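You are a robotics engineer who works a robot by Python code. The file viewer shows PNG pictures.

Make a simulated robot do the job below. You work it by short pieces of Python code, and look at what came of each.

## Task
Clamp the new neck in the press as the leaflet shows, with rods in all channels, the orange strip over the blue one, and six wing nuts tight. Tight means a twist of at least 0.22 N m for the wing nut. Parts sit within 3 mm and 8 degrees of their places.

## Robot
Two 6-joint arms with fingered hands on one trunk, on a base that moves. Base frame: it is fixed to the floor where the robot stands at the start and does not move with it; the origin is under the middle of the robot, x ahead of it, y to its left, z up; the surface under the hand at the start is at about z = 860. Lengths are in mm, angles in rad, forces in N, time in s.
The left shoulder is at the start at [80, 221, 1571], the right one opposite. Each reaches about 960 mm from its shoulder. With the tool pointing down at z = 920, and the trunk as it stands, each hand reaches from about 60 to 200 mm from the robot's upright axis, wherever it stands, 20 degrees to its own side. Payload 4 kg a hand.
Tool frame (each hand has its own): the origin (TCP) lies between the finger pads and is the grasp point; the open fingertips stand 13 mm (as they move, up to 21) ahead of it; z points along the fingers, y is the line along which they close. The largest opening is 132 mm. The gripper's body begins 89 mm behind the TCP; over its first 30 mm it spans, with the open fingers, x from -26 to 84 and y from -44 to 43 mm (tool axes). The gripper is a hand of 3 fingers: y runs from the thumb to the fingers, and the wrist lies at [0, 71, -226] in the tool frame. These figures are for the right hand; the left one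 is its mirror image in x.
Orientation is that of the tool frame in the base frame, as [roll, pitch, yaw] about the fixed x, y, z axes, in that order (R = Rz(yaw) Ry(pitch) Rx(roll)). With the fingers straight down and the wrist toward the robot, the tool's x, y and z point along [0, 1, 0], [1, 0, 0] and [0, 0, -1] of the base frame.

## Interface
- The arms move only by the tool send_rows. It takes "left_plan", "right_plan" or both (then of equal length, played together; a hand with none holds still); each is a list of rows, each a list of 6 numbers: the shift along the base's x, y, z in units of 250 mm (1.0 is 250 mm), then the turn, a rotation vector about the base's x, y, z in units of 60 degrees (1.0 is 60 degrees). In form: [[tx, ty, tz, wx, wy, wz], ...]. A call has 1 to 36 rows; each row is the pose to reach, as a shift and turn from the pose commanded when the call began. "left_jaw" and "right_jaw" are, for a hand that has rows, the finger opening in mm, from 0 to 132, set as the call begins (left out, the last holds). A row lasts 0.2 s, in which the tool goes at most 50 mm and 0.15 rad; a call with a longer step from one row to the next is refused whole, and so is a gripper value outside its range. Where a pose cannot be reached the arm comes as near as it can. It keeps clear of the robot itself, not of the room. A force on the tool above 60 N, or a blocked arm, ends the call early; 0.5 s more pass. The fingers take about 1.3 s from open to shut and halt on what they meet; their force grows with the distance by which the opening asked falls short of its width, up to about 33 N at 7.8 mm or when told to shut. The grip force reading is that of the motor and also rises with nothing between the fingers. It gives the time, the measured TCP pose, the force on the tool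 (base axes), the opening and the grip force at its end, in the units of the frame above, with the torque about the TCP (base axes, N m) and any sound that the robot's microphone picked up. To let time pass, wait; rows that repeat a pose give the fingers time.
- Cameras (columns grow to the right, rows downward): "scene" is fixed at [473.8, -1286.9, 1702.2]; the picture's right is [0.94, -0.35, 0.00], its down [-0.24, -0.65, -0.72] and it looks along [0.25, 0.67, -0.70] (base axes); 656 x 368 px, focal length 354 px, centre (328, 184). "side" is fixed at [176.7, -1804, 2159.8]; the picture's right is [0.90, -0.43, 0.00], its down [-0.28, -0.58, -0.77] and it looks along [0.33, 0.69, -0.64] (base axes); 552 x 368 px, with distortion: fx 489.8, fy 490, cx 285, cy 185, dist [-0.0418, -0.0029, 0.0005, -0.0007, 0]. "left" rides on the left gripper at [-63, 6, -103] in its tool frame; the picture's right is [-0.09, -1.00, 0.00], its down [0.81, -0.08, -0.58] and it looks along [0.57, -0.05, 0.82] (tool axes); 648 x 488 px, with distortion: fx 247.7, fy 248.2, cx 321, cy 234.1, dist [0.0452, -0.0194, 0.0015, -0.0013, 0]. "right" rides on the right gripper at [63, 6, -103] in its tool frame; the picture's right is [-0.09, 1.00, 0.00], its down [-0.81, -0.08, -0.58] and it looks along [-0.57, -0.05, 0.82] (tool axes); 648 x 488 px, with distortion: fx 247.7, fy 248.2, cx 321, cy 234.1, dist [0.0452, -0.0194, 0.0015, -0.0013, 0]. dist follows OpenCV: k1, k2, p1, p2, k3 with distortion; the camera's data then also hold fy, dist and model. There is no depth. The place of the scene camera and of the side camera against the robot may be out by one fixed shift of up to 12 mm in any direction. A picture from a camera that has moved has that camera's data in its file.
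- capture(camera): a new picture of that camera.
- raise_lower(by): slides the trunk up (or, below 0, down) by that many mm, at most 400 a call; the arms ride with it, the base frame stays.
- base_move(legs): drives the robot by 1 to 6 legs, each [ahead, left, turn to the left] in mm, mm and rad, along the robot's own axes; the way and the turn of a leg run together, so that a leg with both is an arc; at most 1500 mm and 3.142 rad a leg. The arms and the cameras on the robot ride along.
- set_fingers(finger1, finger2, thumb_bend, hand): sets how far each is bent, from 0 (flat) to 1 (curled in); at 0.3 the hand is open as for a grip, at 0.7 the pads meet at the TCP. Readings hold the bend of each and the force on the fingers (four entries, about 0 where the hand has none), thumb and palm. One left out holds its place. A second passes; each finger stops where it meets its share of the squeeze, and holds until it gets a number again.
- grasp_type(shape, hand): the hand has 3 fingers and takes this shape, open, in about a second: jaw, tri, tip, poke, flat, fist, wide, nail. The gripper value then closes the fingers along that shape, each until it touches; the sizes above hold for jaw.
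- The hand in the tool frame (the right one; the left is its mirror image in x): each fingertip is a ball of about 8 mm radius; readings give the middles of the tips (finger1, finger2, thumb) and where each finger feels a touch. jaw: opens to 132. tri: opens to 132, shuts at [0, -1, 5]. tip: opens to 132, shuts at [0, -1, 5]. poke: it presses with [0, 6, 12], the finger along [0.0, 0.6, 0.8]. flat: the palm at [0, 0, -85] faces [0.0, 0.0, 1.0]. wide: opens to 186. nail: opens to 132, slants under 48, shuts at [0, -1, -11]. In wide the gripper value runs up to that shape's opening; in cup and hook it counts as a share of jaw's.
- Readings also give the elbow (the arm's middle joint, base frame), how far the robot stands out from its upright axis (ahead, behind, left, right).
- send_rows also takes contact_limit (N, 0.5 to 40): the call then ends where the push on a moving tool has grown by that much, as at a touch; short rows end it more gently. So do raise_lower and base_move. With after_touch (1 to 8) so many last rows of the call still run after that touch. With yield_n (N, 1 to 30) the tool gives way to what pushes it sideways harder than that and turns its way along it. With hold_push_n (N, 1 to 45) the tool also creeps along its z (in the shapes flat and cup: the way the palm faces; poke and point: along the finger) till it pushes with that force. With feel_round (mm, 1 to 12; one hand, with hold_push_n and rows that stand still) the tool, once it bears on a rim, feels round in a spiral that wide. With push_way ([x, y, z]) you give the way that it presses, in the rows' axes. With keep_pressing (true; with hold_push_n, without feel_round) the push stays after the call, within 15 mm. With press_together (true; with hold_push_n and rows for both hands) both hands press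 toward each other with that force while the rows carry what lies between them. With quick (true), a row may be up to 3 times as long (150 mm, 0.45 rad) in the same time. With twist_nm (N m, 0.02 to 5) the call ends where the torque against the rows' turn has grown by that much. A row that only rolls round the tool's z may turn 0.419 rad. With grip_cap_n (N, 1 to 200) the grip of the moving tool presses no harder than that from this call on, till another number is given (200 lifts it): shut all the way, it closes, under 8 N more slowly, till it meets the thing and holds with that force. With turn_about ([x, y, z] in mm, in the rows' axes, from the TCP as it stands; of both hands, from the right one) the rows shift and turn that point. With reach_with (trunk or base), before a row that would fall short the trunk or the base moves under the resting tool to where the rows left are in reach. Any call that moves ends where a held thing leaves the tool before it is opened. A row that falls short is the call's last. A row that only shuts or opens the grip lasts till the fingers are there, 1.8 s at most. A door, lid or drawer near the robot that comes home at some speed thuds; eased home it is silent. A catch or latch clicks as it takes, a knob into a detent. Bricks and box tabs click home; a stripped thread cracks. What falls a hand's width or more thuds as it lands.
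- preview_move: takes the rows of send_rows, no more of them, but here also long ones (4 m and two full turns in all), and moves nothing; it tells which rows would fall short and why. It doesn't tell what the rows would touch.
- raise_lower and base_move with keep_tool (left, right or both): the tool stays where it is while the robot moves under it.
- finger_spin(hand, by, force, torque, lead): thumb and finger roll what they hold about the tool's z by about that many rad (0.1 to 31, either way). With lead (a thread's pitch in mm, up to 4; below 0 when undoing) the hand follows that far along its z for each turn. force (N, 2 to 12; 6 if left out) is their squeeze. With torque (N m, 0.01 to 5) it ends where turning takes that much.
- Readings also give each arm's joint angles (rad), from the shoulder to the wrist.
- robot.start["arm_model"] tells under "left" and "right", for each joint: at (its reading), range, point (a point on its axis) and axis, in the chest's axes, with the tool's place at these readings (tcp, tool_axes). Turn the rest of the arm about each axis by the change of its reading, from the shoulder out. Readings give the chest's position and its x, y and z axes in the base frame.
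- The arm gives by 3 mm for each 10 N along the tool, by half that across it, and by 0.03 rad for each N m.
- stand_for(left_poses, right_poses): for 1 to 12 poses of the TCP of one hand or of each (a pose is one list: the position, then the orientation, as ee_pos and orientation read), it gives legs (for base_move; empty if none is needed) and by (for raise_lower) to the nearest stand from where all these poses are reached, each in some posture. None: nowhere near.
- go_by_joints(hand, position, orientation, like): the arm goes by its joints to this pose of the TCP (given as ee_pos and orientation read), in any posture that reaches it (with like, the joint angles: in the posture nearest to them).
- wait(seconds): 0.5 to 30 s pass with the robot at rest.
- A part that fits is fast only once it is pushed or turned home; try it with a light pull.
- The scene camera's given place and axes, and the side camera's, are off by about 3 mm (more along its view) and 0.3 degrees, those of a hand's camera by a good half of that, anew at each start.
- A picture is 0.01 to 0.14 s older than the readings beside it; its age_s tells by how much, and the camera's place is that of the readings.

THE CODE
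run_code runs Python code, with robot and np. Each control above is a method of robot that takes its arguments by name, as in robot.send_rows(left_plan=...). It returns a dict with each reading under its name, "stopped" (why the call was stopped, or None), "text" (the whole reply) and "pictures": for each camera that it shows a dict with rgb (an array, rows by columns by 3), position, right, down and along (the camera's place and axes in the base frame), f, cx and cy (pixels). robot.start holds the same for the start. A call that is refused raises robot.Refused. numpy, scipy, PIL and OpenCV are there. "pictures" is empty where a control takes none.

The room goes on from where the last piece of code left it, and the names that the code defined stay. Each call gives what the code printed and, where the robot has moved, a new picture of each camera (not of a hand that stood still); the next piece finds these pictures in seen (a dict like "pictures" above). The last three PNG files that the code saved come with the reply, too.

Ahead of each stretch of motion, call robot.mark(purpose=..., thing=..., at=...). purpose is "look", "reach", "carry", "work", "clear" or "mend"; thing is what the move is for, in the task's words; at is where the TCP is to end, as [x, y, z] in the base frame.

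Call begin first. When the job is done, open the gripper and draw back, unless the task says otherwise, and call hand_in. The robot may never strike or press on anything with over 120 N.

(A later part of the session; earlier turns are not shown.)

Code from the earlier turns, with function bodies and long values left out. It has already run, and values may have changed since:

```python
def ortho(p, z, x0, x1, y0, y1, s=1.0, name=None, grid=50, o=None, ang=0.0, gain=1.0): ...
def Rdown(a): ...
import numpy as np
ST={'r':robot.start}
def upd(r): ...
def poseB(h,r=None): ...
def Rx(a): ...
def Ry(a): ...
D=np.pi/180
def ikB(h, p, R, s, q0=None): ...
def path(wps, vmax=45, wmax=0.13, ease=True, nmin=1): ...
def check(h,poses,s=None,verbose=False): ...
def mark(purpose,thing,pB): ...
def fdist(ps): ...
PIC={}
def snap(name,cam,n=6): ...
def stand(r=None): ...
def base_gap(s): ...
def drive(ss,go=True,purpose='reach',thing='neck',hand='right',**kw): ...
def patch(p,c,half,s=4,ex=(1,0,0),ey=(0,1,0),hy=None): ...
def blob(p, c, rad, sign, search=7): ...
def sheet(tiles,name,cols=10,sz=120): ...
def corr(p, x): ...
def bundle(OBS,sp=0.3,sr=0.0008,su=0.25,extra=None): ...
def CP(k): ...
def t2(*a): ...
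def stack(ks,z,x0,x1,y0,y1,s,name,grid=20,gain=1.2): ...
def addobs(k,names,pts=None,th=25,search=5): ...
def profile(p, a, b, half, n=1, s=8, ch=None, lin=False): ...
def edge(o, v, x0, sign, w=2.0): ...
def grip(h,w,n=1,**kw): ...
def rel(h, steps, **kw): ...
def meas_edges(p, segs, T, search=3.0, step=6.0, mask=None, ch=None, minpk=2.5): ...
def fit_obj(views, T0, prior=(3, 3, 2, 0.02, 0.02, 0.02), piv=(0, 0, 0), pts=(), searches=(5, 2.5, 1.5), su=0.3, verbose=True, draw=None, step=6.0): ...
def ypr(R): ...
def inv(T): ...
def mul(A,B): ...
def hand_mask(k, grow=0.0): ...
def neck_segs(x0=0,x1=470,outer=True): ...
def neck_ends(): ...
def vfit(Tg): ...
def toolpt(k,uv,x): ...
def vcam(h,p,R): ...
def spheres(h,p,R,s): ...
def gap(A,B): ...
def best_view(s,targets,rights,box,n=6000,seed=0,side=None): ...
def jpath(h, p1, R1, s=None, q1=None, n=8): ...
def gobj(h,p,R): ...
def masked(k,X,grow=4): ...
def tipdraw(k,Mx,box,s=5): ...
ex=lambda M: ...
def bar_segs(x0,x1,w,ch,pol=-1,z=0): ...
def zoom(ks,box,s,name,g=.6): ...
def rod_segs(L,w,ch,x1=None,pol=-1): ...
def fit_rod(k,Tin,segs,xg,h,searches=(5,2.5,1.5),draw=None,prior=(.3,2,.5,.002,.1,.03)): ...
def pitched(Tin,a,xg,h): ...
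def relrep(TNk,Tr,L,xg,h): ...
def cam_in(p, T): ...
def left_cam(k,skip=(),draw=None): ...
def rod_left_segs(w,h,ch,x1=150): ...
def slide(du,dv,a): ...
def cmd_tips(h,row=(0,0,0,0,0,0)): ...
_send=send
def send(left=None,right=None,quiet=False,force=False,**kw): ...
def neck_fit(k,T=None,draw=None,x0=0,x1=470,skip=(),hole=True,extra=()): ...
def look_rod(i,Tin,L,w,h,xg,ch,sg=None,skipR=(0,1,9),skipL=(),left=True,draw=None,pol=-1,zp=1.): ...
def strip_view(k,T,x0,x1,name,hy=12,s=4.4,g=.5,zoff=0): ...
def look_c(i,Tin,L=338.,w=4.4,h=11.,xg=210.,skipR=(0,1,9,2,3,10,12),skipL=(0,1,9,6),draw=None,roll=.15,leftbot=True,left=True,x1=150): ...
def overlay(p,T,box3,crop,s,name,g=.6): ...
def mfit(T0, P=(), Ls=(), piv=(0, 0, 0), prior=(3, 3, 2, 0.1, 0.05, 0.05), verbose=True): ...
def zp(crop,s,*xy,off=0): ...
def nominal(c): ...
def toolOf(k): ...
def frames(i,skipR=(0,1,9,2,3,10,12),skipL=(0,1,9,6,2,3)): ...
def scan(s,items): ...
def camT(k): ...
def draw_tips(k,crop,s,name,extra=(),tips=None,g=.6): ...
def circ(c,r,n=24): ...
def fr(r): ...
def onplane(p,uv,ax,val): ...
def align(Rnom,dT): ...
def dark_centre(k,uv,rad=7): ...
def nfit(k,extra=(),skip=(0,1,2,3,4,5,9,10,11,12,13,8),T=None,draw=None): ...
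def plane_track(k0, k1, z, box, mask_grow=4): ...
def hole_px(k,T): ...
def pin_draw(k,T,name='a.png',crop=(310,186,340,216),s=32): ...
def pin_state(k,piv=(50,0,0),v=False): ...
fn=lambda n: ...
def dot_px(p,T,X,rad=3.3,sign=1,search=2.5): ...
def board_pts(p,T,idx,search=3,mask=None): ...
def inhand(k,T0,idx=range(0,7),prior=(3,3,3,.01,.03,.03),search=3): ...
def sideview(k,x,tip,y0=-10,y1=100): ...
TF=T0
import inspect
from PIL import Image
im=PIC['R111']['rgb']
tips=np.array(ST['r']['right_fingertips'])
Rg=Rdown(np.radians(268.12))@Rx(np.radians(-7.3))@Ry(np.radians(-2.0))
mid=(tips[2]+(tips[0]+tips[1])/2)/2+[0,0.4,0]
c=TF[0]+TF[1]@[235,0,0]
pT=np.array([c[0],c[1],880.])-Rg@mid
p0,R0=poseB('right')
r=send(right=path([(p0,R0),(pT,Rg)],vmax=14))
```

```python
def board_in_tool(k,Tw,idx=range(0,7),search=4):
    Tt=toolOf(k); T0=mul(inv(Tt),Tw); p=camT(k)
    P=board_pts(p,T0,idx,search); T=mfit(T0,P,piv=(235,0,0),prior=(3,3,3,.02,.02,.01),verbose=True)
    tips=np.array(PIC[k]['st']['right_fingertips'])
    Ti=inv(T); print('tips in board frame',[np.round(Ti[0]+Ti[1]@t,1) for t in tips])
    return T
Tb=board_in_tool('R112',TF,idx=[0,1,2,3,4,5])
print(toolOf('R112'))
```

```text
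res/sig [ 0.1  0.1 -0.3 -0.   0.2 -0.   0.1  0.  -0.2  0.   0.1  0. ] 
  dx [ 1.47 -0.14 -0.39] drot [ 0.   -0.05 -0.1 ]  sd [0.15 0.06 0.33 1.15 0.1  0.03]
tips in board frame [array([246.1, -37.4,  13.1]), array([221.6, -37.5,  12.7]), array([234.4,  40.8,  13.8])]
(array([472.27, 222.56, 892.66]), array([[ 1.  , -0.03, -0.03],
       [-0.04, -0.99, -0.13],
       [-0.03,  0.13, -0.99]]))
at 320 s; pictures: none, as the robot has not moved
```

```python
mark('reach','fretboard',[472,222,881])
r=rel('right',[(0,0,-4),(0,0,-8),(0,0,-10),(0,0,-11.5),(0,0,-13),(0,0,-14)],contact_limit=5); fr(r)
snap('R113','right',4); Tb=board_in_tool('R113',TF,idx=[0,1,2,3,4,5])
```

```text
STOPPED: stopped in row 6 (right hand): the force on the tool changed by as much as was asked; the commanded pose now lies on the row's line, as far along as the tool got
right p [470.32 222.04 881.9 ] yaw -91.82 z [ -33. -127. -991.] F [-1.  -0.6  1.1] T [-0.05 -0.01  0.  ] w 65.1 gf 1.3
stand [ 433.49 -183.7    89.92 1486.7 ] t 321.8
321.8 [[11.2, 15.6, 15.7], [-12.3, 15.7, 15.7], [0.3, -61.8, 4.3]] [0.6, 0.61, 0.38] [2.1, 0.0, 0.0, 0.1, 0.0, 0.0] [[16.3, 20.7, 24.0], None, None] [-1.  -0.6  1.1]
  res/sig [-0.2 -0.   0.5 -0.  -0.3 -0.   0.1  0.1 -0.3  0.   0.1 -0. ] 
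  dx [-0.89 -1.77 -1.13] drot [-0.   -0.01  0.01]  sd [0.14 0.06 0.29 1.15 0.09 0.03]
tips in board frame [array([244.9, -36.5,   0.6]), array([221.4, -36.5,   1.3]), array([234.2,  41.8,   2.4])]
at 322 s; pictures: scene, right, side
```

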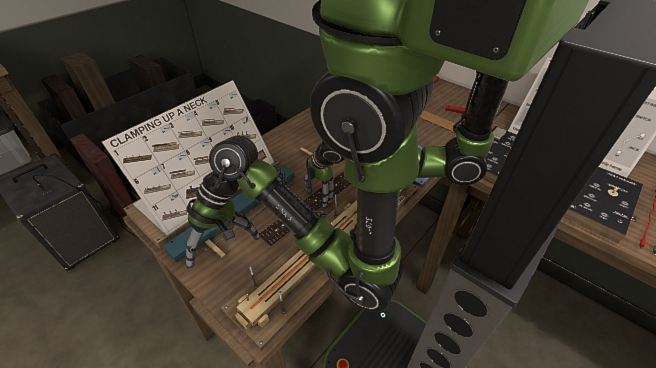

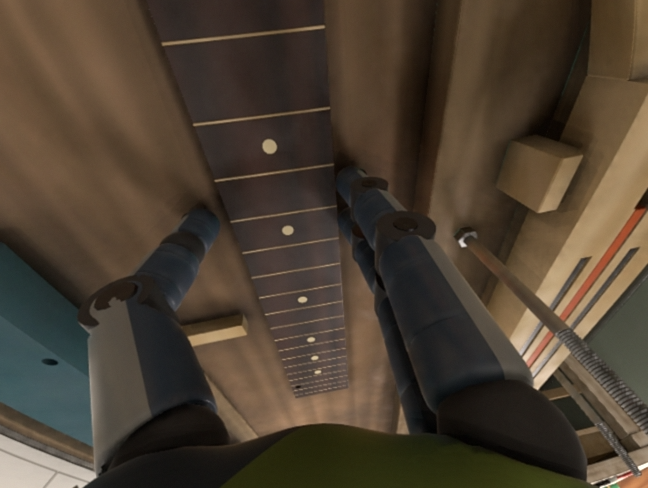

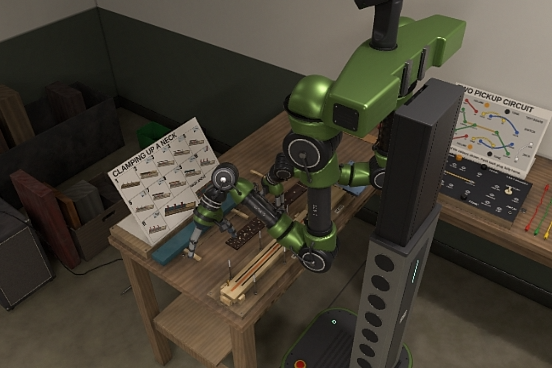

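```python
ax=Rg[:,1]*np.radians(2.0)
r=rel('right',[np.r_[0.5,0,-0.8,ax],np.r_[0.5,0,-1.6,ax]]); fr(r)
mark('work','fretboard',[471,222,881])
r=upd(robot.set_fingers(thumb_bend=0.6,hand='right')); fr(r); print(r['right_finger_force'],r['stopped'])
snap('R114','right',4); Tb=board_in_tool('R114',TF,idx=[0,1,2,3,4,5])
```

```text
right p [470.09 221.6  881.7 ] yaw -91.95 z [  -7. -125. -992.] F [-1.95 -0.89  4.2 ] T [ 0.29 -0.02  0.05] w 64.6 gf 1.8
stand [ 433.3  -183.83   89.92 1486.8 ] t 322.7
322.7 [[11.2, 15.6, 15.7], [-12.3, 15.7, 15.7], [0.3, -61.8, 4.3]] [0.61, 0.61, 0.37] [0.0, 0.0, 0.1, 0.1, 4.4, 0.0] [None, None, [0.1, -69.6, 13.1]] [-1.95 -0.89  4.2 ]
323.9 [[11.8, 16.6, 15.6], [-12.1, 15.6, 16.6], [0.2, -55.0, 5.8]] [0.6, 0.6, 0.39] [0.9, 0.8, 0.0, 0.0, 5.5, 0.0] [[11.7, 9.3, 16.6], [-11.4, 8.8, 16.8], [0.1, -56.2, 12.6]] [-0.38  2.47  5.5 ]
3.6 None
  res/sig [-0.3 -0.1  0.6 -0.  -0.1  0.3 -0.1 -0.2 -0.2  0.1  0.2 -0. ] 
  dx [-0.53 -2.06 -0.45] drot [-0.   -0.05  0.1 ]  sd [0.13 0.05 0.29 1.15 0.09 0.03]
tips in board frame [array([246. , -36.1,   1.4]), array([222.1, -35.2,   0.3]), array([234.5,  36.1,   2.5])]
at 324 s; pictures: scene, right, side
```

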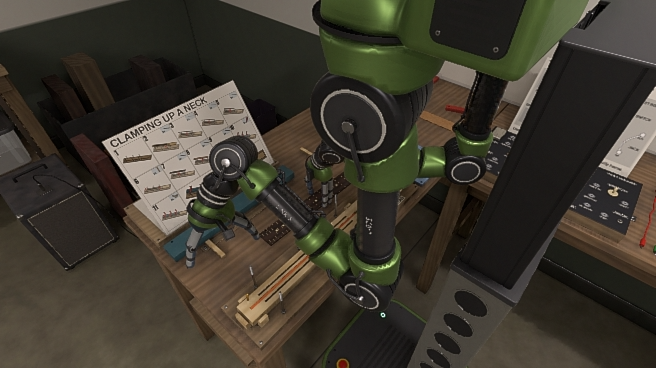

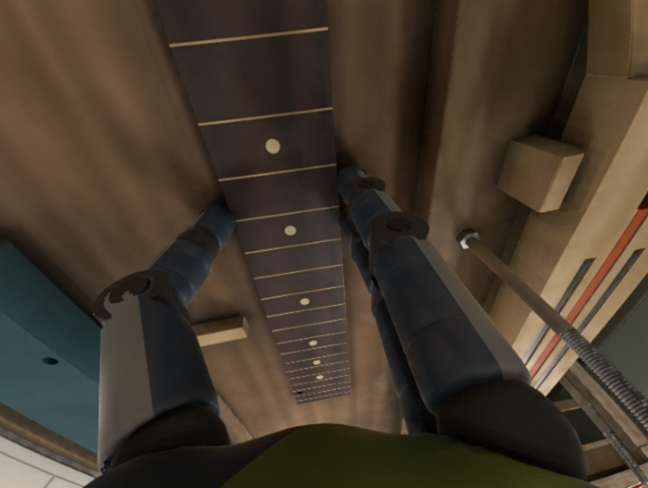

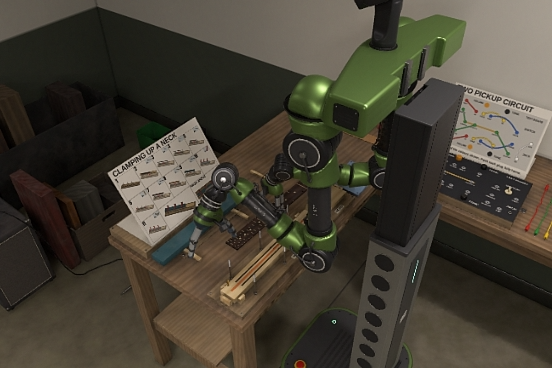

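```python
r=rel('right',[(0,0,0.8),(0,0,1.5),(0,0,1.5),(0,0,1.5),(0,0,1.5)],grip_cap_n=24); fr(r)
snap('R115','right',4); Tb=board_in_tool('R115',TF,idx=[0,1,2,3,4,5])
```

```text
right p [469.7  222.15 881.8 ] yaw -92.02 z [  -6. -130. -991.] F [-0.42  1.13  1.8 ] T [0.1  0.02 0.  ] w 56.5 gf 3.0
stand [ 433.49 -183.48   89.92 1486.7 ] t 325.0
  meanF [-0.01  1.48  1.79]
325.0 [[12.3, 17.4, 15.8], [-12.4, 17.2, 15.9], [-0.1, -53.5, 5.8]] [0.59, 0.59, 0.41] [1.4, 1.0, 0.0, 0.1, 3.7, 0.0] [[10.7, 11.3, 17.9], [-11.4, 11.7, 17.2], [-0.4, -47.8, 9.9]] [-0.42  1.13  1.8 ]
  res/sig [ 0.2 -0.1 -0.2  0.5  0.2 -0.4 -0.1 -0.2 -0.5  0.4  0.3 -0.1] 
  dx [-0.32 -4.07 -0.24] drot [-0.   -0.01  0.09]  sd [0.13 0.05 0.29 1.15 0.09 0.03]
tips in board frame [array([246.5, -35.8,   1.7]), array([221.8, -35.5,   1.6]), array([234.4,  35.9,   2.6])]
at 325 s; pictures: scene, side
```

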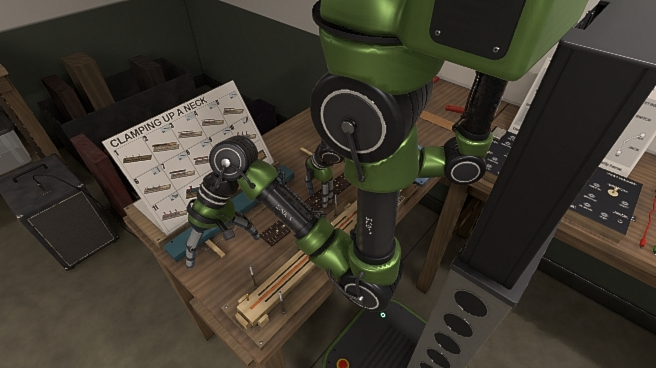

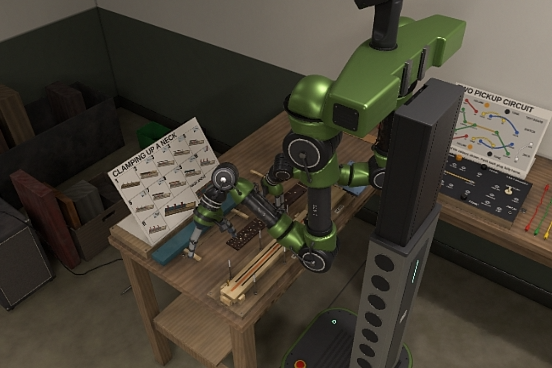

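```python
r=upd(robot.set_fingers(thumb_bend=0.8,hand='right')); fr(r); print(r['right_finger_force'],r['stopped'])
print(r['text'][:300])
snap('R116','right',4); Tb=board_in_tool('R116',TF,idx=[0,1,2,3,4,5],search=6)
```

```text
325.9 [[12.3, 17.4, 15.8], [-12.5, 18.0, 16.3], [-0.1, -41.7, 3.9]] [0.59, 0.59, 0.5] [1.7, 1.2, 0.1, 0.0, 6.4, 0.0] [[12.1, 12.4, 18.8], [-12.0, 12.2, 19.1], [0.4, -44.0, 13.4]] [ 0.04 -1.84  5.8 ]
4.2 None
clock: 325.9
left_ee_pos: [424.3, -770.7, 1063.5]
left_orientation: [3.14, 0.001, 1.799]
left_force: [-0.3, -0.3, -0.5]
left_mean force: [-0.09, -0.13, 0.06]
left_torque: [0.0, 0.01, -0.04]
left_width: 131.8
left_finger_force: 0.2
left_shape: jaw
left_bend: [0.3, 0.3, 0.3]
left_finger forces: [0.0, 
  res/sig [ 0.5 -0.  -0.1 -0.3 -0.2  0.3 -0.1  0.  -0.6  0.1  0.4 -0.1] 
  dx [ 0.27 -5.51 -1.62] drot [-0.   -0.    0.01]  sd [0.13 0.05 0.3  1.15 0.09 0.03]
tips in board frame [array([246.5, -34.2,   3.6]), array([221.7, -34.7,   3.1]), array([234.3,  26. ,   8. ])]
at 326 s; pictures: scene, right, side
```

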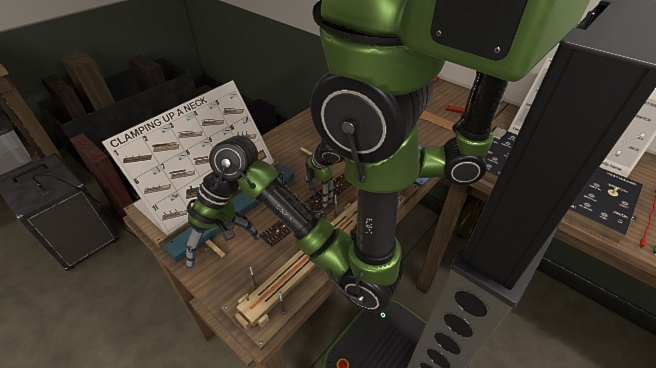

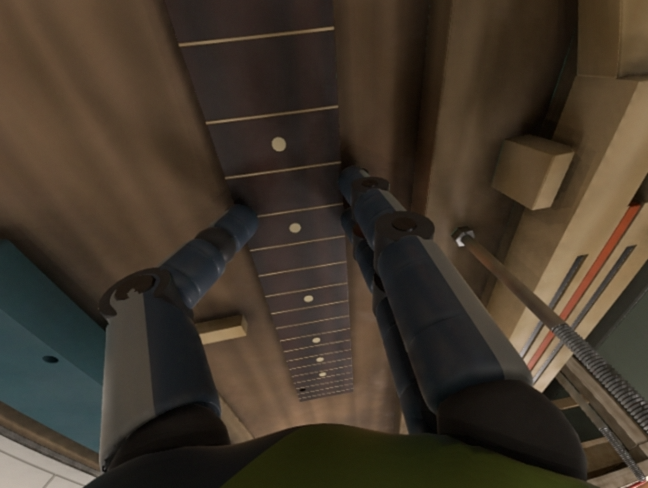

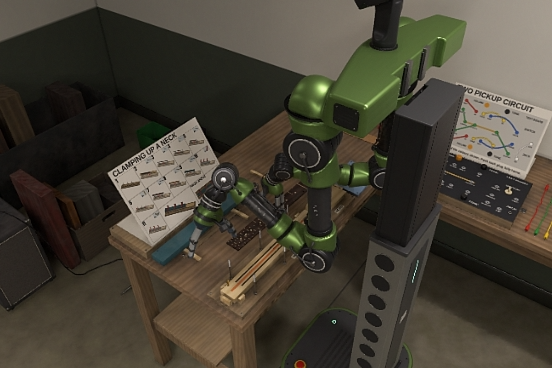

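```python
snap('L116','left',6)
ortho(CP('L116'),860.3,-150,350,0,450,2.4,'o116.png',20,gain=1.3)
TF=mul(toolOf('R116'),Tb); print(TF[0],ypr(TF[1]))
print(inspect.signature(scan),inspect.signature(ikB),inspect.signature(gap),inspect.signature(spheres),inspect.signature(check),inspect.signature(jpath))
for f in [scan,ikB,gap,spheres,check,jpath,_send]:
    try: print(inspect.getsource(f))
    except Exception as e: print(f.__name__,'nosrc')
```

```text
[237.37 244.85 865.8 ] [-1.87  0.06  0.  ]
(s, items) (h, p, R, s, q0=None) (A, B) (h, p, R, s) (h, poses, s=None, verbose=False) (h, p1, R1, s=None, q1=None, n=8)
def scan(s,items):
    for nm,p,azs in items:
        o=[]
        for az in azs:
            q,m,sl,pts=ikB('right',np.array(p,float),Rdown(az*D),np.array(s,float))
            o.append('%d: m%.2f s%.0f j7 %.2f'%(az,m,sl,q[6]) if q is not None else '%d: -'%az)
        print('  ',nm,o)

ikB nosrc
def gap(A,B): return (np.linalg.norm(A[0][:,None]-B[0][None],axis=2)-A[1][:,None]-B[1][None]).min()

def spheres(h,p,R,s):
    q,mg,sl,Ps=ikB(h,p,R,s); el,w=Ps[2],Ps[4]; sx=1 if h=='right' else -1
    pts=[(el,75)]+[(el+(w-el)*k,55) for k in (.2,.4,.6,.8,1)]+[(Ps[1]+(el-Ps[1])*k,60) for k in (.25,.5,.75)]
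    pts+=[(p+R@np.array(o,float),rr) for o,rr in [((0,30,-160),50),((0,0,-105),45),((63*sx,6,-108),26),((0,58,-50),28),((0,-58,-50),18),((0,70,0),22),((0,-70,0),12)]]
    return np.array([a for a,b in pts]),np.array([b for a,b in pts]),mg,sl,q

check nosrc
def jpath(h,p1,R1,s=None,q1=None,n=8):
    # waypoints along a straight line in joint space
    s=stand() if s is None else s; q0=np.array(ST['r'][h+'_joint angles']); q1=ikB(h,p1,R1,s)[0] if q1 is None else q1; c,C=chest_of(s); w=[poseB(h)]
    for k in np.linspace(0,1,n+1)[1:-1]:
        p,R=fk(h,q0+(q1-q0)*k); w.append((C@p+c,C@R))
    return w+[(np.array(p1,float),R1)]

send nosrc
at 326 s; pictures: o116.png
```

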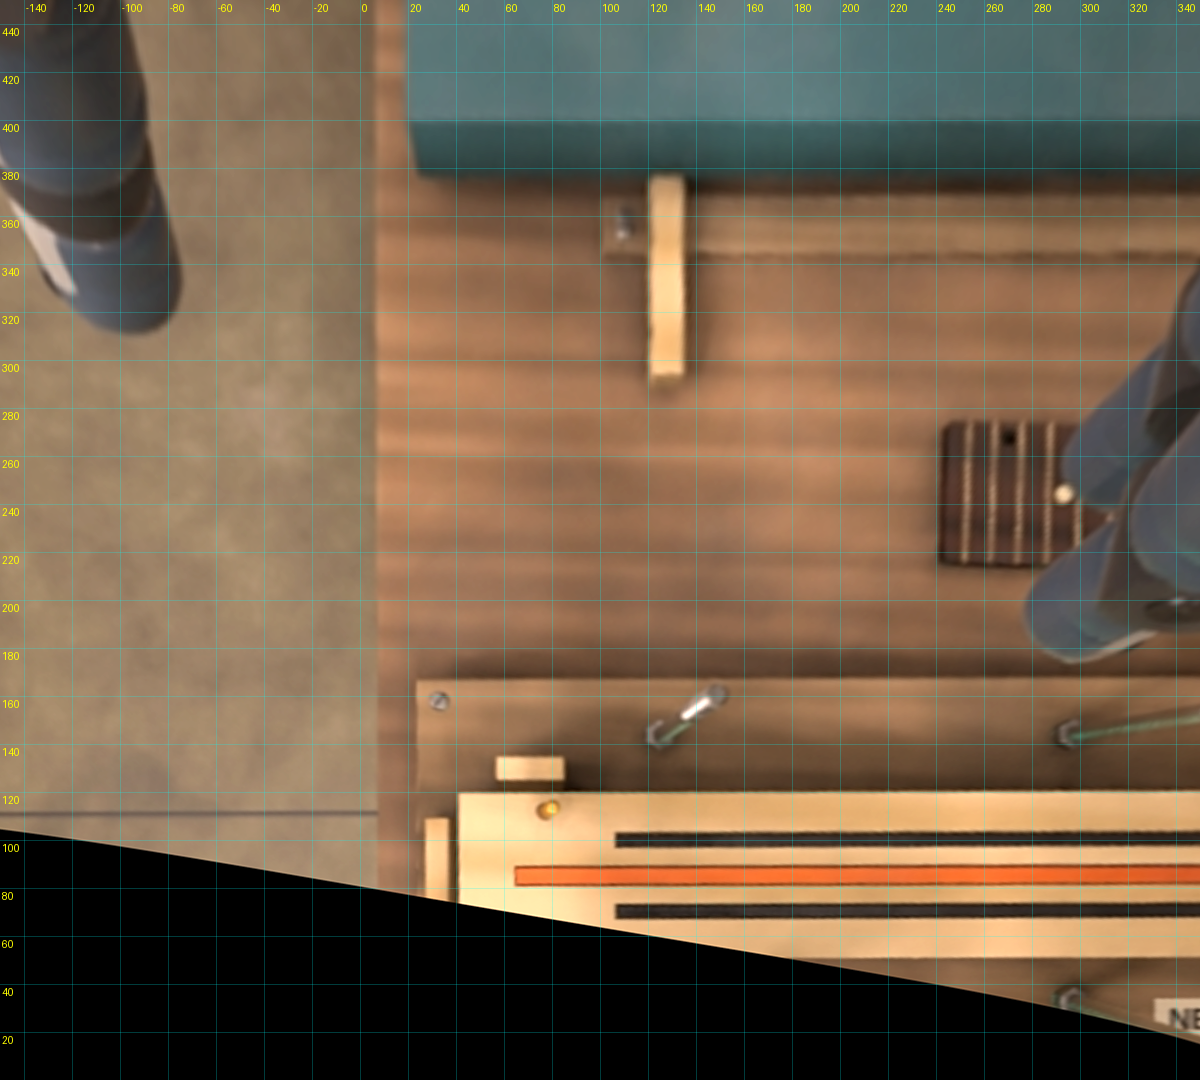

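```python
s=stand(); print(s)
def tell(h,p,R,s=None,nm=''):
    s=stand() if s is None else s
    q,m,sl,pts=ikB(h,np.array(p,float),R,np.array(s,float))
    print(nm,h,np.round(p),'-' if q is None else 'm%.2f s%.0f q %s elbow %s'%(m,sl,np.round(q,2),np.round(pts[2])))
for az in (90,270):
    for p in [(-19,235,866),(-19,235,1000),(100,160,1000),(221,90,1000),(221,90,918)]:
        tell('left',p,Rdown(az*D),nm=az)
Rp=Rdown(287*D)@Rx(-11.6*D)
for u in (712,600,500,400,280): tell('right',(u,232,882),Rp)
print(ST['r']['left_joint angles'],ST['r']['right_joint angles'])
print(gap(spheres('left',np.array([-19,235,900.]),Rdown(90*D),s),spheres('right',np.array([280,232,882.]),Rp,s)))
print(gap(spheres('left',np.array([86,172,1064.]),Rdown(345*D),s),spheres('right',np.array([280,232,882.]),Rp,s)))
for az,p in [(270,(389,67,970)),(250,(393,89,970)),(225,(411,116,970)),(180,(458,130,970)),(300,(395,35,1000))]:
    A=spheres('left',np.array([221,90,940.]),Rdown(90*D),s); B=spheres('right',np.array(p,float),Rdown(az*D),s)
    print(az,gap(A,B),B[2],B[3],np.round(B[4],2))
print(robot.start['arm_model']['left'])
```

```text
[ 433.42 -184.46   89.92 1486.8 ]
90 left [-19 235 866] m-0.15 s105 q [ 0.51  0.25  0.    1.31 -0.39 -2.15 -0.62] elbow [ 149.    8. 1134.]
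90 left [ -19  235 1000] m-0.49 s181 q [ 0.51  0.27  0.    1.66 -0.55 -2.5  -0.86] elbow [ 144.   16. 1137.]
90 left [ 100  160 1000] m-0.64 s280 q [ 0.32 -0.03  0.    2.04 -0.44 -2.65 -0.64] elbow [ 203.  -78. 1112.]
90 left [ 221   90 1000] m-0.70 s347 q [-0.04 -0.26  0.    2.26  0.06 -2.71  0.08] elbow [ 209. -165. 1115.]
90 left [221  90 918] m-0.45 s285 q [-0.04 -0.31  0.    2.06  0.04 -2.45  0.06] elbow [ 208. -182. 1118.]
270 left [-19 235 866] m0.67 s189 q [ 0.71 -0.08  0.    1.69  0.48 -1.11  2.33] elbow [ 205.  -97. 1111.]
270 left [ -19  235 1000] m0.49 s279 q [ 0.71 -0.03  0.    2.04  0.43 -1.46  2.51] elbow [ 193.  -82. 1112.]
270 left [ 100  160 1000] m0.21 s376 q [ 0.52 -0.39  0.    2.36  0.33 -1.36  2.66] elbow [ 264. -196. 1125.]
270 left [ 221   90 1000] m-0.05 s430 q [-0.08 -0.71  0.    2.53 -0.06 -1.12 -3.06] elbow [ 194. -320. 1178.]
270 left [221  90 918] m-0.04 s355 q [-0.08 -0.72  0.    2.29 -0.07 -0.88 -3.04] elbow [ 194. -322. 1179.]
 right [712 232 882] m0.39 s230 q [ 0.21 -0.16  0.    1.86  0.24 -1.27  2.62] elbow [ 648. -127. 1111.]
 right [600 232 882] m0.02 s232 q [-0.15 -0.17  0.    1.86  0.08 -1.21  2.98] elbow [ 657. -131. 1111.]
 right [500 232 882] m0.01 s213 q [-0.44 -0.1   0.    1.79 -0.07 -1.21 -3.  ] elbow [ 652. -103. 1111.]
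 right [400 232 882] m0.25 s176 q [-0.66  0.04  0.    1.64 -0.18 -1.23 -2.75] elbow [ 620.  -62. 1115.]
 right [280 232 882] m0.47 s112 q [-0.86  0.27  0.    1.34 -0.27 -1.21 -2.53] elbow [ 548.  -14. 1137.]
[0.222, -0.192, 0.0, 2.419, -0.625, -1.806, -2.334] [-0.576, -0.124, 0.0, 1.826, -0.333, -1.234, -2.496]
111.99112539076376
72.2342389446876
270 41.22744762311936 0.392413223038216 314.1890310225983 [-1.2  -0.24  0.    2.16 -0.64 -1.61 -2.07]
250 41.51222155837117 0.21143207497951422 293.5994069210491 [-1.15 -0.16  0.    2.09 -0.71 -1.8  -1.86]
225 38.84080550709905 0.002175712566638399 273.43051247818005 [-1.04 -0.09  0.    2.02 -0.75 -2.   -1.62]
180 62.119329204618225 -0.3656739347558413 260.67390609275293 [-0.85 -0.05  0.    1.97 -0.65 -2.37 -1.1 ]
300 38.72849716283568 0.23246373931008835 367.9825140118154 [-1.23 -0.35  0.    2.33 -0.43 -1.43 -2.5 ]
{'at': [-0.00122, 0.82397, 0.0, 0.46897, 0.00035, -1.98898, 0.00052], 'range': [[-1.8675, 1.8675], [-1.15192, 2.16421], [0.0, 0.0], [0.03491, 2.56563], [-2.86234, 2.86234], [-2.00713, 2.00713], [-3.00197, 3.00197]], 'point': [[73.7, 220.8, 104.0], [74.1, 220.8, 0.4], [156.9, 220.8, -75.7], [375.9, 220.5, -225.3], [471.0, 220.4, -291.5], [694.9, 220.1, -354.4], [650.2, 220.2, -408.3]], 'axis': [[-0.0038, 0.0, 1.0], [-0.0011, -1.0, 0.0], [0.0, 0.0, 0.0], [-0.0011, -1.0, 0.0], [-0.9627, 0.0011, 0.2705], [-0.001, -1.0, 0.0003], [0.6381, -0.0004, 0.7699]], 'slides': [False, False, False, False, False, False, False], 'tcp': [625.6, 220.2, -580.4], 'tool_axes': [[0.0006, 1.0, 0.0], [1.0, -0.0006, 0.0061], [0.0061, 0.0, -1.0]]}
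at 326 s; pictures: none, as the robot has not moved
```

```python
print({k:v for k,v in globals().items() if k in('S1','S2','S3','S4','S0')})
snap('SD116','side',4); snap('SC116','scene',4)
im=PIC['SD116']['rgb']; Image.fromarray(im[220:368,130:430]).resize((1200,592),Image.LANCZOS).save('a.png')
ims=[]
for k,z in (('SD116',250),('SC116',250)):
    ortho(CP(k),z,-200,900,-600,400,0.6,'t.tmp.bmp',100,gain=1.8); ims.append(np.array(Image.open('t.tmp.bmp')))
Image.fromarray(np.concatenate(ims,1)).save('b.png')
print(robot.start['text'][:1500])
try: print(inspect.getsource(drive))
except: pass
```

```text
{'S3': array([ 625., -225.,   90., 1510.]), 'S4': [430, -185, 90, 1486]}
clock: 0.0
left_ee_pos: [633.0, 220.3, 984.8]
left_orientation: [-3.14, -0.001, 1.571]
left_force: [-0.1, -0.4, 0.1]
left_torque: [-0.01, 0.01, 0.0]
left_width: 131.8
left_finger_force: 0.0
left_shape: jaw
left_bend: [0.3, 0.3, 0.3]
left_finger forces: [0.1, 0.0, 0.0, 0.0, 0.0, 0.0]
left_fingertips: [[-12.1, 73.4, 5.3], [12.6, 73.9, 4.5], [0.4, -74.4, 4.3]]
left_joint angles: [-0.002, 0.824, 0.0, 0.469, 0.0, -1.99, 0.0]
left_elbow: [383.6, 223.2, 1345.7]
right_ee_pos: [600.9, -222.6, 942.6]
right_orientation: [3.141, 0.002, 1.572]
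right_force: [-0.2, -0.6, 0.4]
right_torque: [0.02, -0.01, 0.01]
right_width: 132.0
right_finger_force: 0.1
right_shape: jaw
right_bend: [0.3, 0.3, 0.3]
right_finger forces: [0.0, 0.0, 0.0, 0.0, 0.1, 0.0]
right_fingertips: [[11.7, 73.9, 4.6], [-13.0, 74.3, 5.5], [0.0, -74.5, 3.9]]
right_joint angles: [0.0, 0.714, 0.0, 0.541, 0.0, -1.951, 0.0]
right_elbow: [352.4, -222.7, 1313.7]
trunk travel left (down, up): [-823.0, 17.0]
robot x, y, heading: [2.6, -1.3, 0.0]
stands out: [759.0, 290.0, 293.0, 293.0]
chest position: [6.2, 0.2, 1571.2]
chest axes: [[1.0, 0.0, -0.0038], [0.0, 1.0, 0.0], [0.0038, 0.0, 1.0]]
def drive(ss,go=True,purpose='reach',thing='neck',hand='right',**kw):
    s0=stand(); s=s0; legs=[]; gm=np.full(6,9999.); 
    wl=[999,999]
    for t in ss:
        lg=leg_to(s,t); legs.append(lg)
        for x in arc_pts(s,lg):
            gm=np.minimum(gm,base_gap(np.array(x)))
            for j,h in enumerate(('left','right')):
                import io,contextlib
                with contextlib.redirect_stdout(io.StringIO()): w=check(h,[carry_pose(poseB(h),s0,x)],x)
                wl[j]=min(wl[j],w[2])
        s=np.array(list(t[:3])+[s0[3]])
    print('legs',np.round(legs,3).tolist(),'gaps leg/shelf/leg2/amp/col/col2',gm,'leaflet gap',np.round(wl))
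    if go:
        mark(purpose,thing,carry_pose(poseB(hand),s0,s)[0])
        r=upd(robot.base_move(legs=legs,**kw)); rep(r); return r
at 326 s; pictures: a.png, b.png
```

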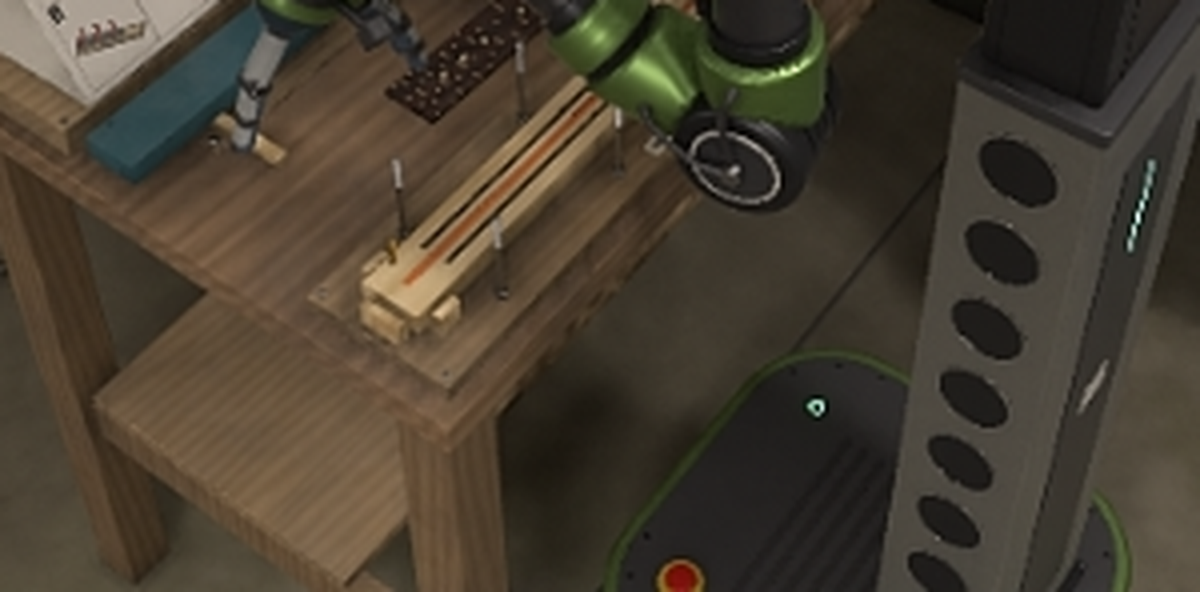

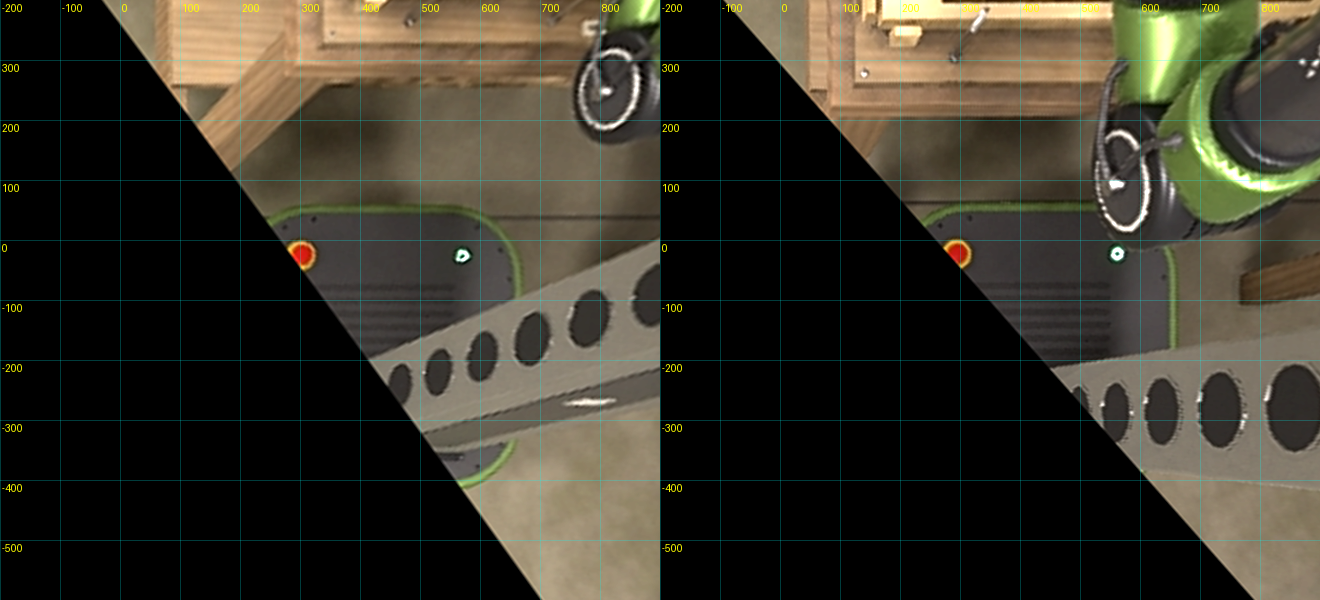

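```python
res=[]
for u in (200,240,280,320,360):
  for v in (-290,-260,-230,-200,-170,-140):
    for hd in (80,90,100,110):
      for H in (1400,1440,1486):
        s=np.array([u,v,hd,H],float); g=base_gap(s)
        if min(g)<20: continue
        ok=[]
        for p in [(-19,228,866),(-19,228,1000),(221,90,1000),(221,90,916)]:
            q,m,sl,pts=ikB('right',np.array(p,float),Rdown(270*D),s)
            ok.append((m,sl,pts[2][2]) if q is not None else (-9,-9,0))
        ok=np.array(ok)
        if ok[:,0].min()>0.08 and ok[:,1].min()>45: res.append((u,v,hd,H,round(min(g)),round(ok[:,0].min(),2),round(ok[:,1].min()),round(ok[:,2].min())))
print(len(res))
for x in sorted(res,key=lambda x:(-x[3],-x[6]))[:25]: print(x)
for x in sorted([x for x in res if x[2]==90],key=lambda x:(-x[6]))[:15]: print('90:',x)
```

```text
27
(200, -140, 100, 1486, 32, np.float64(0.13), 115, 1128)
(200, -140, 90, 1486, 48, np.float64(0.18), 91, 1128)
(200, -290, 110, 1486, 30, np.float64(0.21), 85, 1124)
(200, -170, 90, 1486, 21, np.float64(0.21), 80, 1124)
(200, -140, 80, 1486, 32, np.float64(0.24), 70, 1120)
(240, -140, 90, 1486, 20, np.float64(0.26), 63, 1117)
(240, -290, 110, 1486, 44, np.float64(0.27), 59, 1116)
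(200, -170, 80, 1486, 22, np.float64(0.28), 57, 1116)
(200, -290, 100, 1486, 26, np.float64(0.3), 54, 1115)
(200, -290, 110, 1440, 30, np.float64(0.1), 113, 1073)
(200, -170, 90, 1440, 21, np.float64(0.11), 108, 1073)
(200, -140, 80, 1440, 32, np.float64(0.14), 96, 1070)
(240, -140, 90, 1440, 20, np.float64(0.16), 89, 1068)
(240, -290, 110, 1440, 44, np.float64(0.17), 86, 1067)
(200, -170, 80, 1440, 22, np.float64(0.18), 83, 1067)
(200, -290, 100, 1440, 26, np.float64(0.2), 81, 1066)
(280, -260, 110, 1440, 29, np.float64(0.21), 70, 1065)
(280, -290, 110, 1440, 58, np.float64(0.25), 57, 1064)
(240, -290, 100, 1440, 32, np.float64(0.27), 54, 1064)
(240, -290, 110, 1400, 44, np.float64(0.1), 107, 1025)
(200, -170, 80, 1400, 22, np.float64(0.1), 104, 1024)
(200, -290, 100, 1400, 26, np.float64(0.12), 101, 1024)
(280, -260, 110, 1400, 29, np.float64(0.14), 91, 1024)
(280, -290, 110, 1400, 58, np.float64(0.18), 77, 1024)
(240, -290, 100, 1400, 32, np.float64(0.2), 74, 1024)
90: (200, -170, 90, 1440, 21, np.float64(0.11), 108, 1073)
90: (200, -140, 90, 1486, 48, np.float64(0.18), 91, 1128)
90: (240, -140, 90, 1440, 20, np.float64(0.16), 89, 1068)
90: (200, -170, 90, 1486, 21, np.float64(0.21), 80, 1124)
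90: (240, -140, 90, 1486, 20, np.float64(0.26), 63, 1117)
at 326 s; pictures: none, as the robot has not moved
```

```python
s=stand()
fm=np.array([0,16.5,15.8])
for az in (240,250,260,270):
    Rq=Rdown(az*D)@Rx(-22*D)
    for u in (680,225): tell('right',np.array([u,232,873.])-Rq@fm,Rq,nm=az)
for sb in [(520,-185,90,1486),(560,-200,90,1486),(600,-200,90,1486),(625,-225,90,1486),(433,-184,75,1486)]:
    print(sb,np.round(base_gap(np.array(sb,float))))
    for p in [(245,90,1000),(245,90,916)]: tell('left',p,Rdown(270*D),sb)
    for az,p in [(270,(389,67,970)),(250,(393,89,970)),(290,(393,45,970))]:
        A=spheres('left',np.array([245,90,940.]),Rdown(270*D),np.array(sb,float)); B=spheres('right',np.array(p,float),Rdown(az*D),np.array(sb,float))
        print('    ',az,round(gap(A,B)),round(B[2],2),round(B[3]),np.round(B[4],2))
```

```text
240 right [691. 250. 881.] m0.26 s193 q [ 0.12 -0.02  0.    1.71 -0.12 -1.41 -2.74] elbow [ 657.  -74. 1112.]
240 right [236. 250. 881.] m0.57 s55 q [-0.83  0.5   0.    1.   -0.3  -1.44 -1.76] elbow [ 496.   39. 1177.]
250 right [687. 252. 881.] m0.10 s191 q [ 0.11 -0.02  0.    1.7  -0.08 -1.39 -2.9 ] elbow [ 656.  -72. 1112.]
250 right [232. 252. 881.] m0.63 s50 q [-0.84  0.52  0.    0.96 -0.29 -1.37 -1.92] elbow [ 490.   43. 1183.]
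260 right [684. 253. 881.] m-0.05 s190 q [ 0.09 -0.01  0.    1.7  -0.03 -1.38 -3.06] elbow [ 656.  -71. 1112.]
260 right [229. 253. 881.] m0.70 s44 q [-0.84  0.55  0.    0.92 -0.27 -1.31 -2.08] elbow [ 483.   47. 1188.]
270 right [680. 253. 881.] m-0.07 s190 q [ 0.07 -0.01  0.    1.7   0.02 -1.38  3.07] elbow [ 655.  -71. 1112.]
270 right [225. 253. 881.] m0.75 s40 q [-0.85  0.57  0.    0.88 -0.24 -1.25 -2.24] elbow [ 477.   50. 1194.]
(520, -185, 90, 1486) [ 161.  100.  105. 1394.  275.  215.]
 left [ 245   90 1000] m0.05 s426 q [ 0.4  -0.67  0.    2.51  0.27 -1.2   2.73] elbow [ 377. -294. 1169.]
 left [245  90 916] m0.29 s350 q [ 0.4  -0.69  0.    2.27  0.31 -0.96  2.65] elbow [ 378. -297. 1171.]
     270 18 0.34 254 [-1.29 -0.02  0.    1.95 -0.66 -1.67 -2.01]
     250 12 0.16 232 [-1.24  0.05  0.    1.87 -0.72 -1.84 -1.79]
     290 40 0.51 278 [-1.31 -0.11  0.    2.03 -0.55 -1.5  -2.26]
(560, -200, 90, 1486) [ 203.  115.   65. 1418.  290.  175.]
 left [ 245   90 1000] m0.10 s410 q [ 0.58 -0.56  0.    2.46  0.37 -1.31  2.57] elbow [ 430. -260. 1148.]
 left [245  90 916] m0.33 s337 q [ 0.58 -0.59  0.    2.23  0.41 -1.08  2.47] elbow [ 435. -268. 1153.]
     270 6 0.36 220 [-1.28  0.09  0.    1.82 -0.66 -1.65 -2.01]
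     250 0 0.18 197 [-1.23  0.16  0.    1.73 -0.72 -1.82 -1.77]
     290 17 0.52 246 [-1.3   0.01  0.    1.91 -0.55 -1.49 -2.26]
(600, -200, 90, 1486) [ 242.  115.   25. 1428.  290.  135.]
 left [ 245   90 1000] m0.14 s396 q [ 0.76 -0.48  0.    2.42  0.46 -1.41  2.44] elbow [ 474. -222. 1136.]
 left [245  90 916] m0.37 s325 q [ 0.76 -0.52  0.    2.19  0.49 -1.18  2.31] elbow [ 482. -230. 1141.]
     270 -10 0.36 188 [-1.3   0.19  0.    1.69 -0.66 -1.65 -1.97]
     250 -10 0.19 165 [-1.26  0.26  0.    1.59 -0.72 -1.82 -1.73]
     290 -4 0.52 214 [-1.33  0.11  0.    1.8  -0.56 -1.48 -2.23]
(625, -225, 90, 1486) [ 271.  140.    0. 1459.  315.  110.]
 left [ 245   90 1000] m0.22 s373 q [ 0.76 -0.37  0.    2.35  0.46 -1.45  2.45] elbow [ 473. -218. 1123.]
 left [245  90 916] m0.43 s307 q [ 0.76 -0.42  0.    2.13  0.49 -1.22  2.33] elbow [ 483. -229. 1128.]
     270 -9 0.41 162 [-1.27  0.27  0.    1.58 -0.65 -1.6  -1.98]
     250 -10 0.24 138 [-1.23  0.35  0.    1.47 -0.71 -1.77 -1.73]
     290 -3 0.56 189 [-1.29  0.19  0.    1.69 -0.54 -1.45 -2.26]
(433, -184, 75, 1486) [ 114.   66.  153. 1352.  242.  329.]
 left [ 245   90 1000] m-0.03 s450 q [ 0.17 -0.92  0.    2.59 -0.07 -0.98 -3.03] elbow [ 214. -323. 1227.]
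 left [245  90 916] m-0.01 s369 q [ 0.17 -0.89  0.    2.34 -0.09 -0.76 -3.01] elbow [ 215. -315. 1218.]
     270 40 0.47 288 [-1.31 -0.14  0.    2.07 -0.58 -1.54 -2.2 ]
     250 18 0.29 265 [-1.27 -0.06  0.    1.99 -0.68 -1.71 -1.96]
     290 56 0.41 312 [-1.31 -0.23  0.    2.15 -0.43 -1.37 -2.48]
at 326 s; pictures: none, as the robot has not moved
```

```python
def both(wl,wr,vmax=45,wmax=0.13,nmin=1):
    n=max(len(path(wl,vmax,wmax,nmin=nmin)),len(path(wr,vmax,wmax,nmin=nmin)))
    a=path(wl,vmax,wmax,nmin=n); b=path(wr,vmax,wmax,nmin=n)
    while len(a)<len(b): a.append(a[-1])
    while len(b)<len(a): b.append(b[-1])
    return a,b
Rq=Rdown(245*D)@Rx(-22*D)
cq=TF[0]+TF[1]@[438,0,0]; print(cq)
pq=np.array([cq[0],cq[1],884.])-Rq@fm
p0,R0=poseB('right')
wr=[(p0,R0),(p0+[2,0,16],R0),(p0+[40,5,28],R0),(pq+[-30,0,14],Rq),(pq,Rq)]
RL=Rdown(268.2*D); pl=np.array([-25,236,985.])
s=stand(); q1=ikB('left',pl,RL,s)[0]; print(q1)
wl=jpath('left',pl,RL,n=24)
for p,R in wl[::2]: print(np.round(p),np.round(R[:,2],2))
a,b=both(wl,wr,vmax=45,wmax=0.36); print(len(a),len(b))
print(check('left',a),check('right',b))
print(min(gap(spheres('left',x[0],x[1],s),spheres('right',y[0],y[1],s)) for x,y in zip(a,b)))
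```

```text
[675.14 230.58 865.32]
[ 0.72 -0.02  0.    1.99  0.45 -1.44  2.45]
[  87.  170. 1064.] [ 0. -0. -1.]
[  92.  216. 1063.] [ 0.09  0.27 -0.96]
[  86.  260. 1069.] [ 0.1   0.52 -0.85]
[  68.  296. 1081.] [ 0.03  0.72 -0.7 ]
[  39.  319. 1093.] [-0.12  0.83 -0.54]
[   3.  329. 1101.] [-0.31  0.85 -0.43]
[ -34.  324. 1101.] [-0.51  0.77 -0.38]
[ -65.  308. 1090.] [-0.67  0.62 -0.41]
[ -86.  286. 1069.] [-0.75  0.43 -0.51]
[ -91.  262. 1043.] [-0.71  0.23 -0.66]
[ -80.  243. 1015.] [-0.56  0.08 -0.83]
[-56. 234. 994.] [-0.31 -0.01 -0.95]
[-25. 236. 985.] [ 0.  0. -1.]
16 16
left 16 rows: joint margin 0.16, stretch left 266, leaflet gap 160, arm lowest z 1041, max dq 0.35
right 16 rows: joint margin 0.19, stretch left 201, leaflet gap 129, arm lowest z 1041, max dq 0.06
[np.float64(0.1629614405443962), np.float64(265.5334873864797), np.float64(159.525812126841), np.float64(1040.625100000317), np.float64(0.34599171717423705)] [np.float64(0.19067015486086802), np.float64(200.7598794176555), np.float64(128.66596117402585), np.float64(1040.596183780292), np.float64(0.05652937824702697)]
230.0456053789233
at 326 s; pictures: none, as the robot has not moved
```

```python
mark('mend','fretboard',pq)
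r=send(left=a,right=b,quick=True); fr(r)
snap('R117','right',4); snap('L117','left',4)
```

```text
STOPPED: stopped in row 4 (right hand): the held thing left the tool; the commanded pose is now the measured one
left p [  90.03  202.57 1064.7 ] yaw -3.07 z [  72.  207. -976.] F [-0.29 -0.98 -0.5 ] T [ 0.04 -0.02 -0.01] w 131.8 gf 0.1
right p [474.03 220.07 895.5 ] yaw -91.86 z [  -4. -132. -991.] F [ 0.71 -0.15  0.3 ] T [ 0.    0.   -0.01] w 41.4 gf 0.1
stand [ 433.62 -183.66   89.92 1486.7 ] t 327.0
327.0 [[12.0, 13.8, 15.3], [-12.0, 16.2, 16.6], [-0.6, -40.8, 3.5]] [0.62, 0.6, 0.51] [0.0, 0.0, 0.1, 0.1, 0.0, 0.0] None [ 0.71 -0.15  0.3 ]
at 327 s; pictures: scene, right, left, side
```

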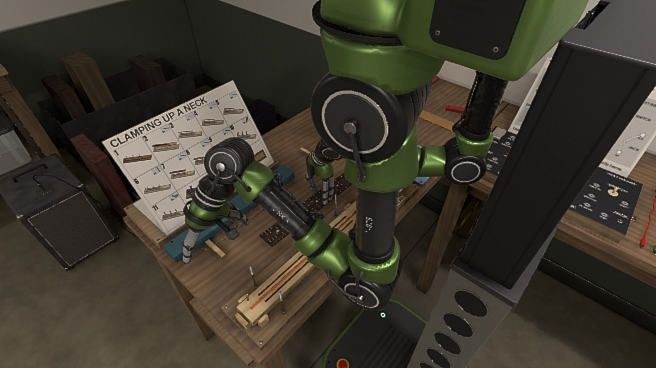

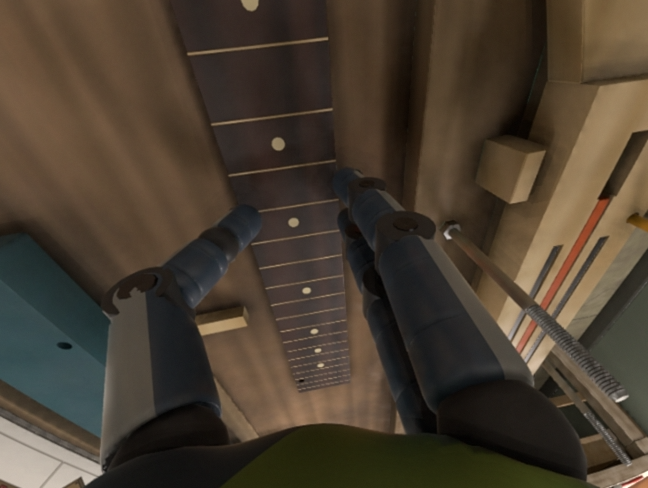

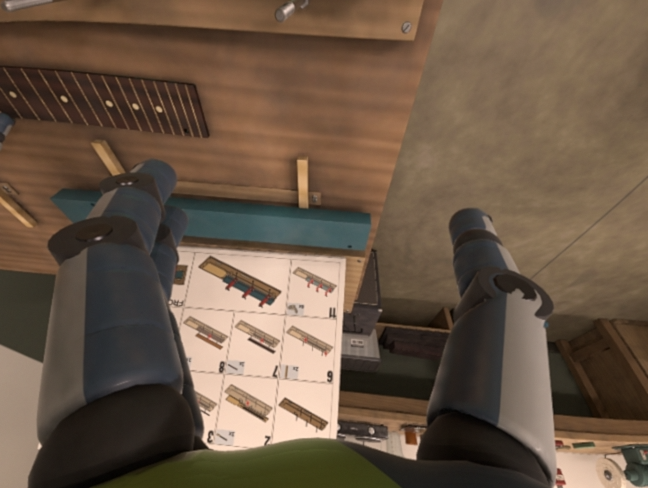

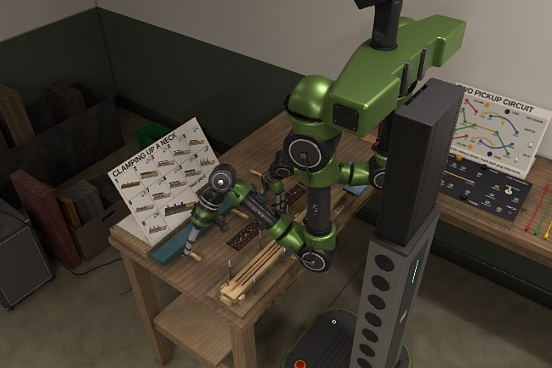

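```python
r=upd(robot.set_fingers(thumb_bend=0.8,hand='right')); fr(r)
p0,R0=poseB('right')
wr=[(p0,R0),(p0+[40,5,12],R0),(pq+[-30,0,12],Rq),(pq,Rq)]
wl=jpath('left',pl,RL,n=24)
a,b=both(wl,wr,vmax=45,wmax=0.36); print(len(a),len(b))
r=send(left=a,right=b,quick=True); fr(r)
snap('R118','right',4); snap('L118','left',4)
Tt=toolOf('R118'); print([np.round(Tt[0]+Tt[1]@t,1) for t in np.array(r['right_fingertips'])])
```

```text
328.0 [[12.0, 13.8, 15.3], [-12.0, 16.2, 16.6], [0.3, 1.7, -1.9]] [0.62, 0.6, 0.79] [0.0, 0.0, 0.0, 0.0, 0.0, 0.0] None [ 0.73  0.52 -0.2 ]
16 16
left p [-26.35 235.58 985.6 ] yaw -91.74 z [    2.    -5. -1000.] F [ 0.39 -0.55 -0.3 ] T [0.06 0.03 0.01] w 131.8 gf 0.1
right p [683.44 250.07 892.  ] yaw -115.40 z [-160. -342. -926.] F [0.72 0.07 1.1 ] T [-0.03 -0.01  0.01] w 8.1 gf 0.0
stand [ 432.42 -183.36   89.92 1485.8 ] t 331.8
331.8 [[12.0, 13.8, 15.3], [-12.0, 16.2, 16.6], [-0.1, 5.0, -3.6]] [0.62, 0.6, 0.79] [0.1, 0.0, 0.0, 0.0, 0.0, 0.1] None [0.72 0.07 1.1 ]
[array([686.9, 227.1, 882.2]), array([664. , 235. , 881.9]), array([682.5, 246.1, 896.4])]
at 332 s; pictures: scene, right, left, side
```

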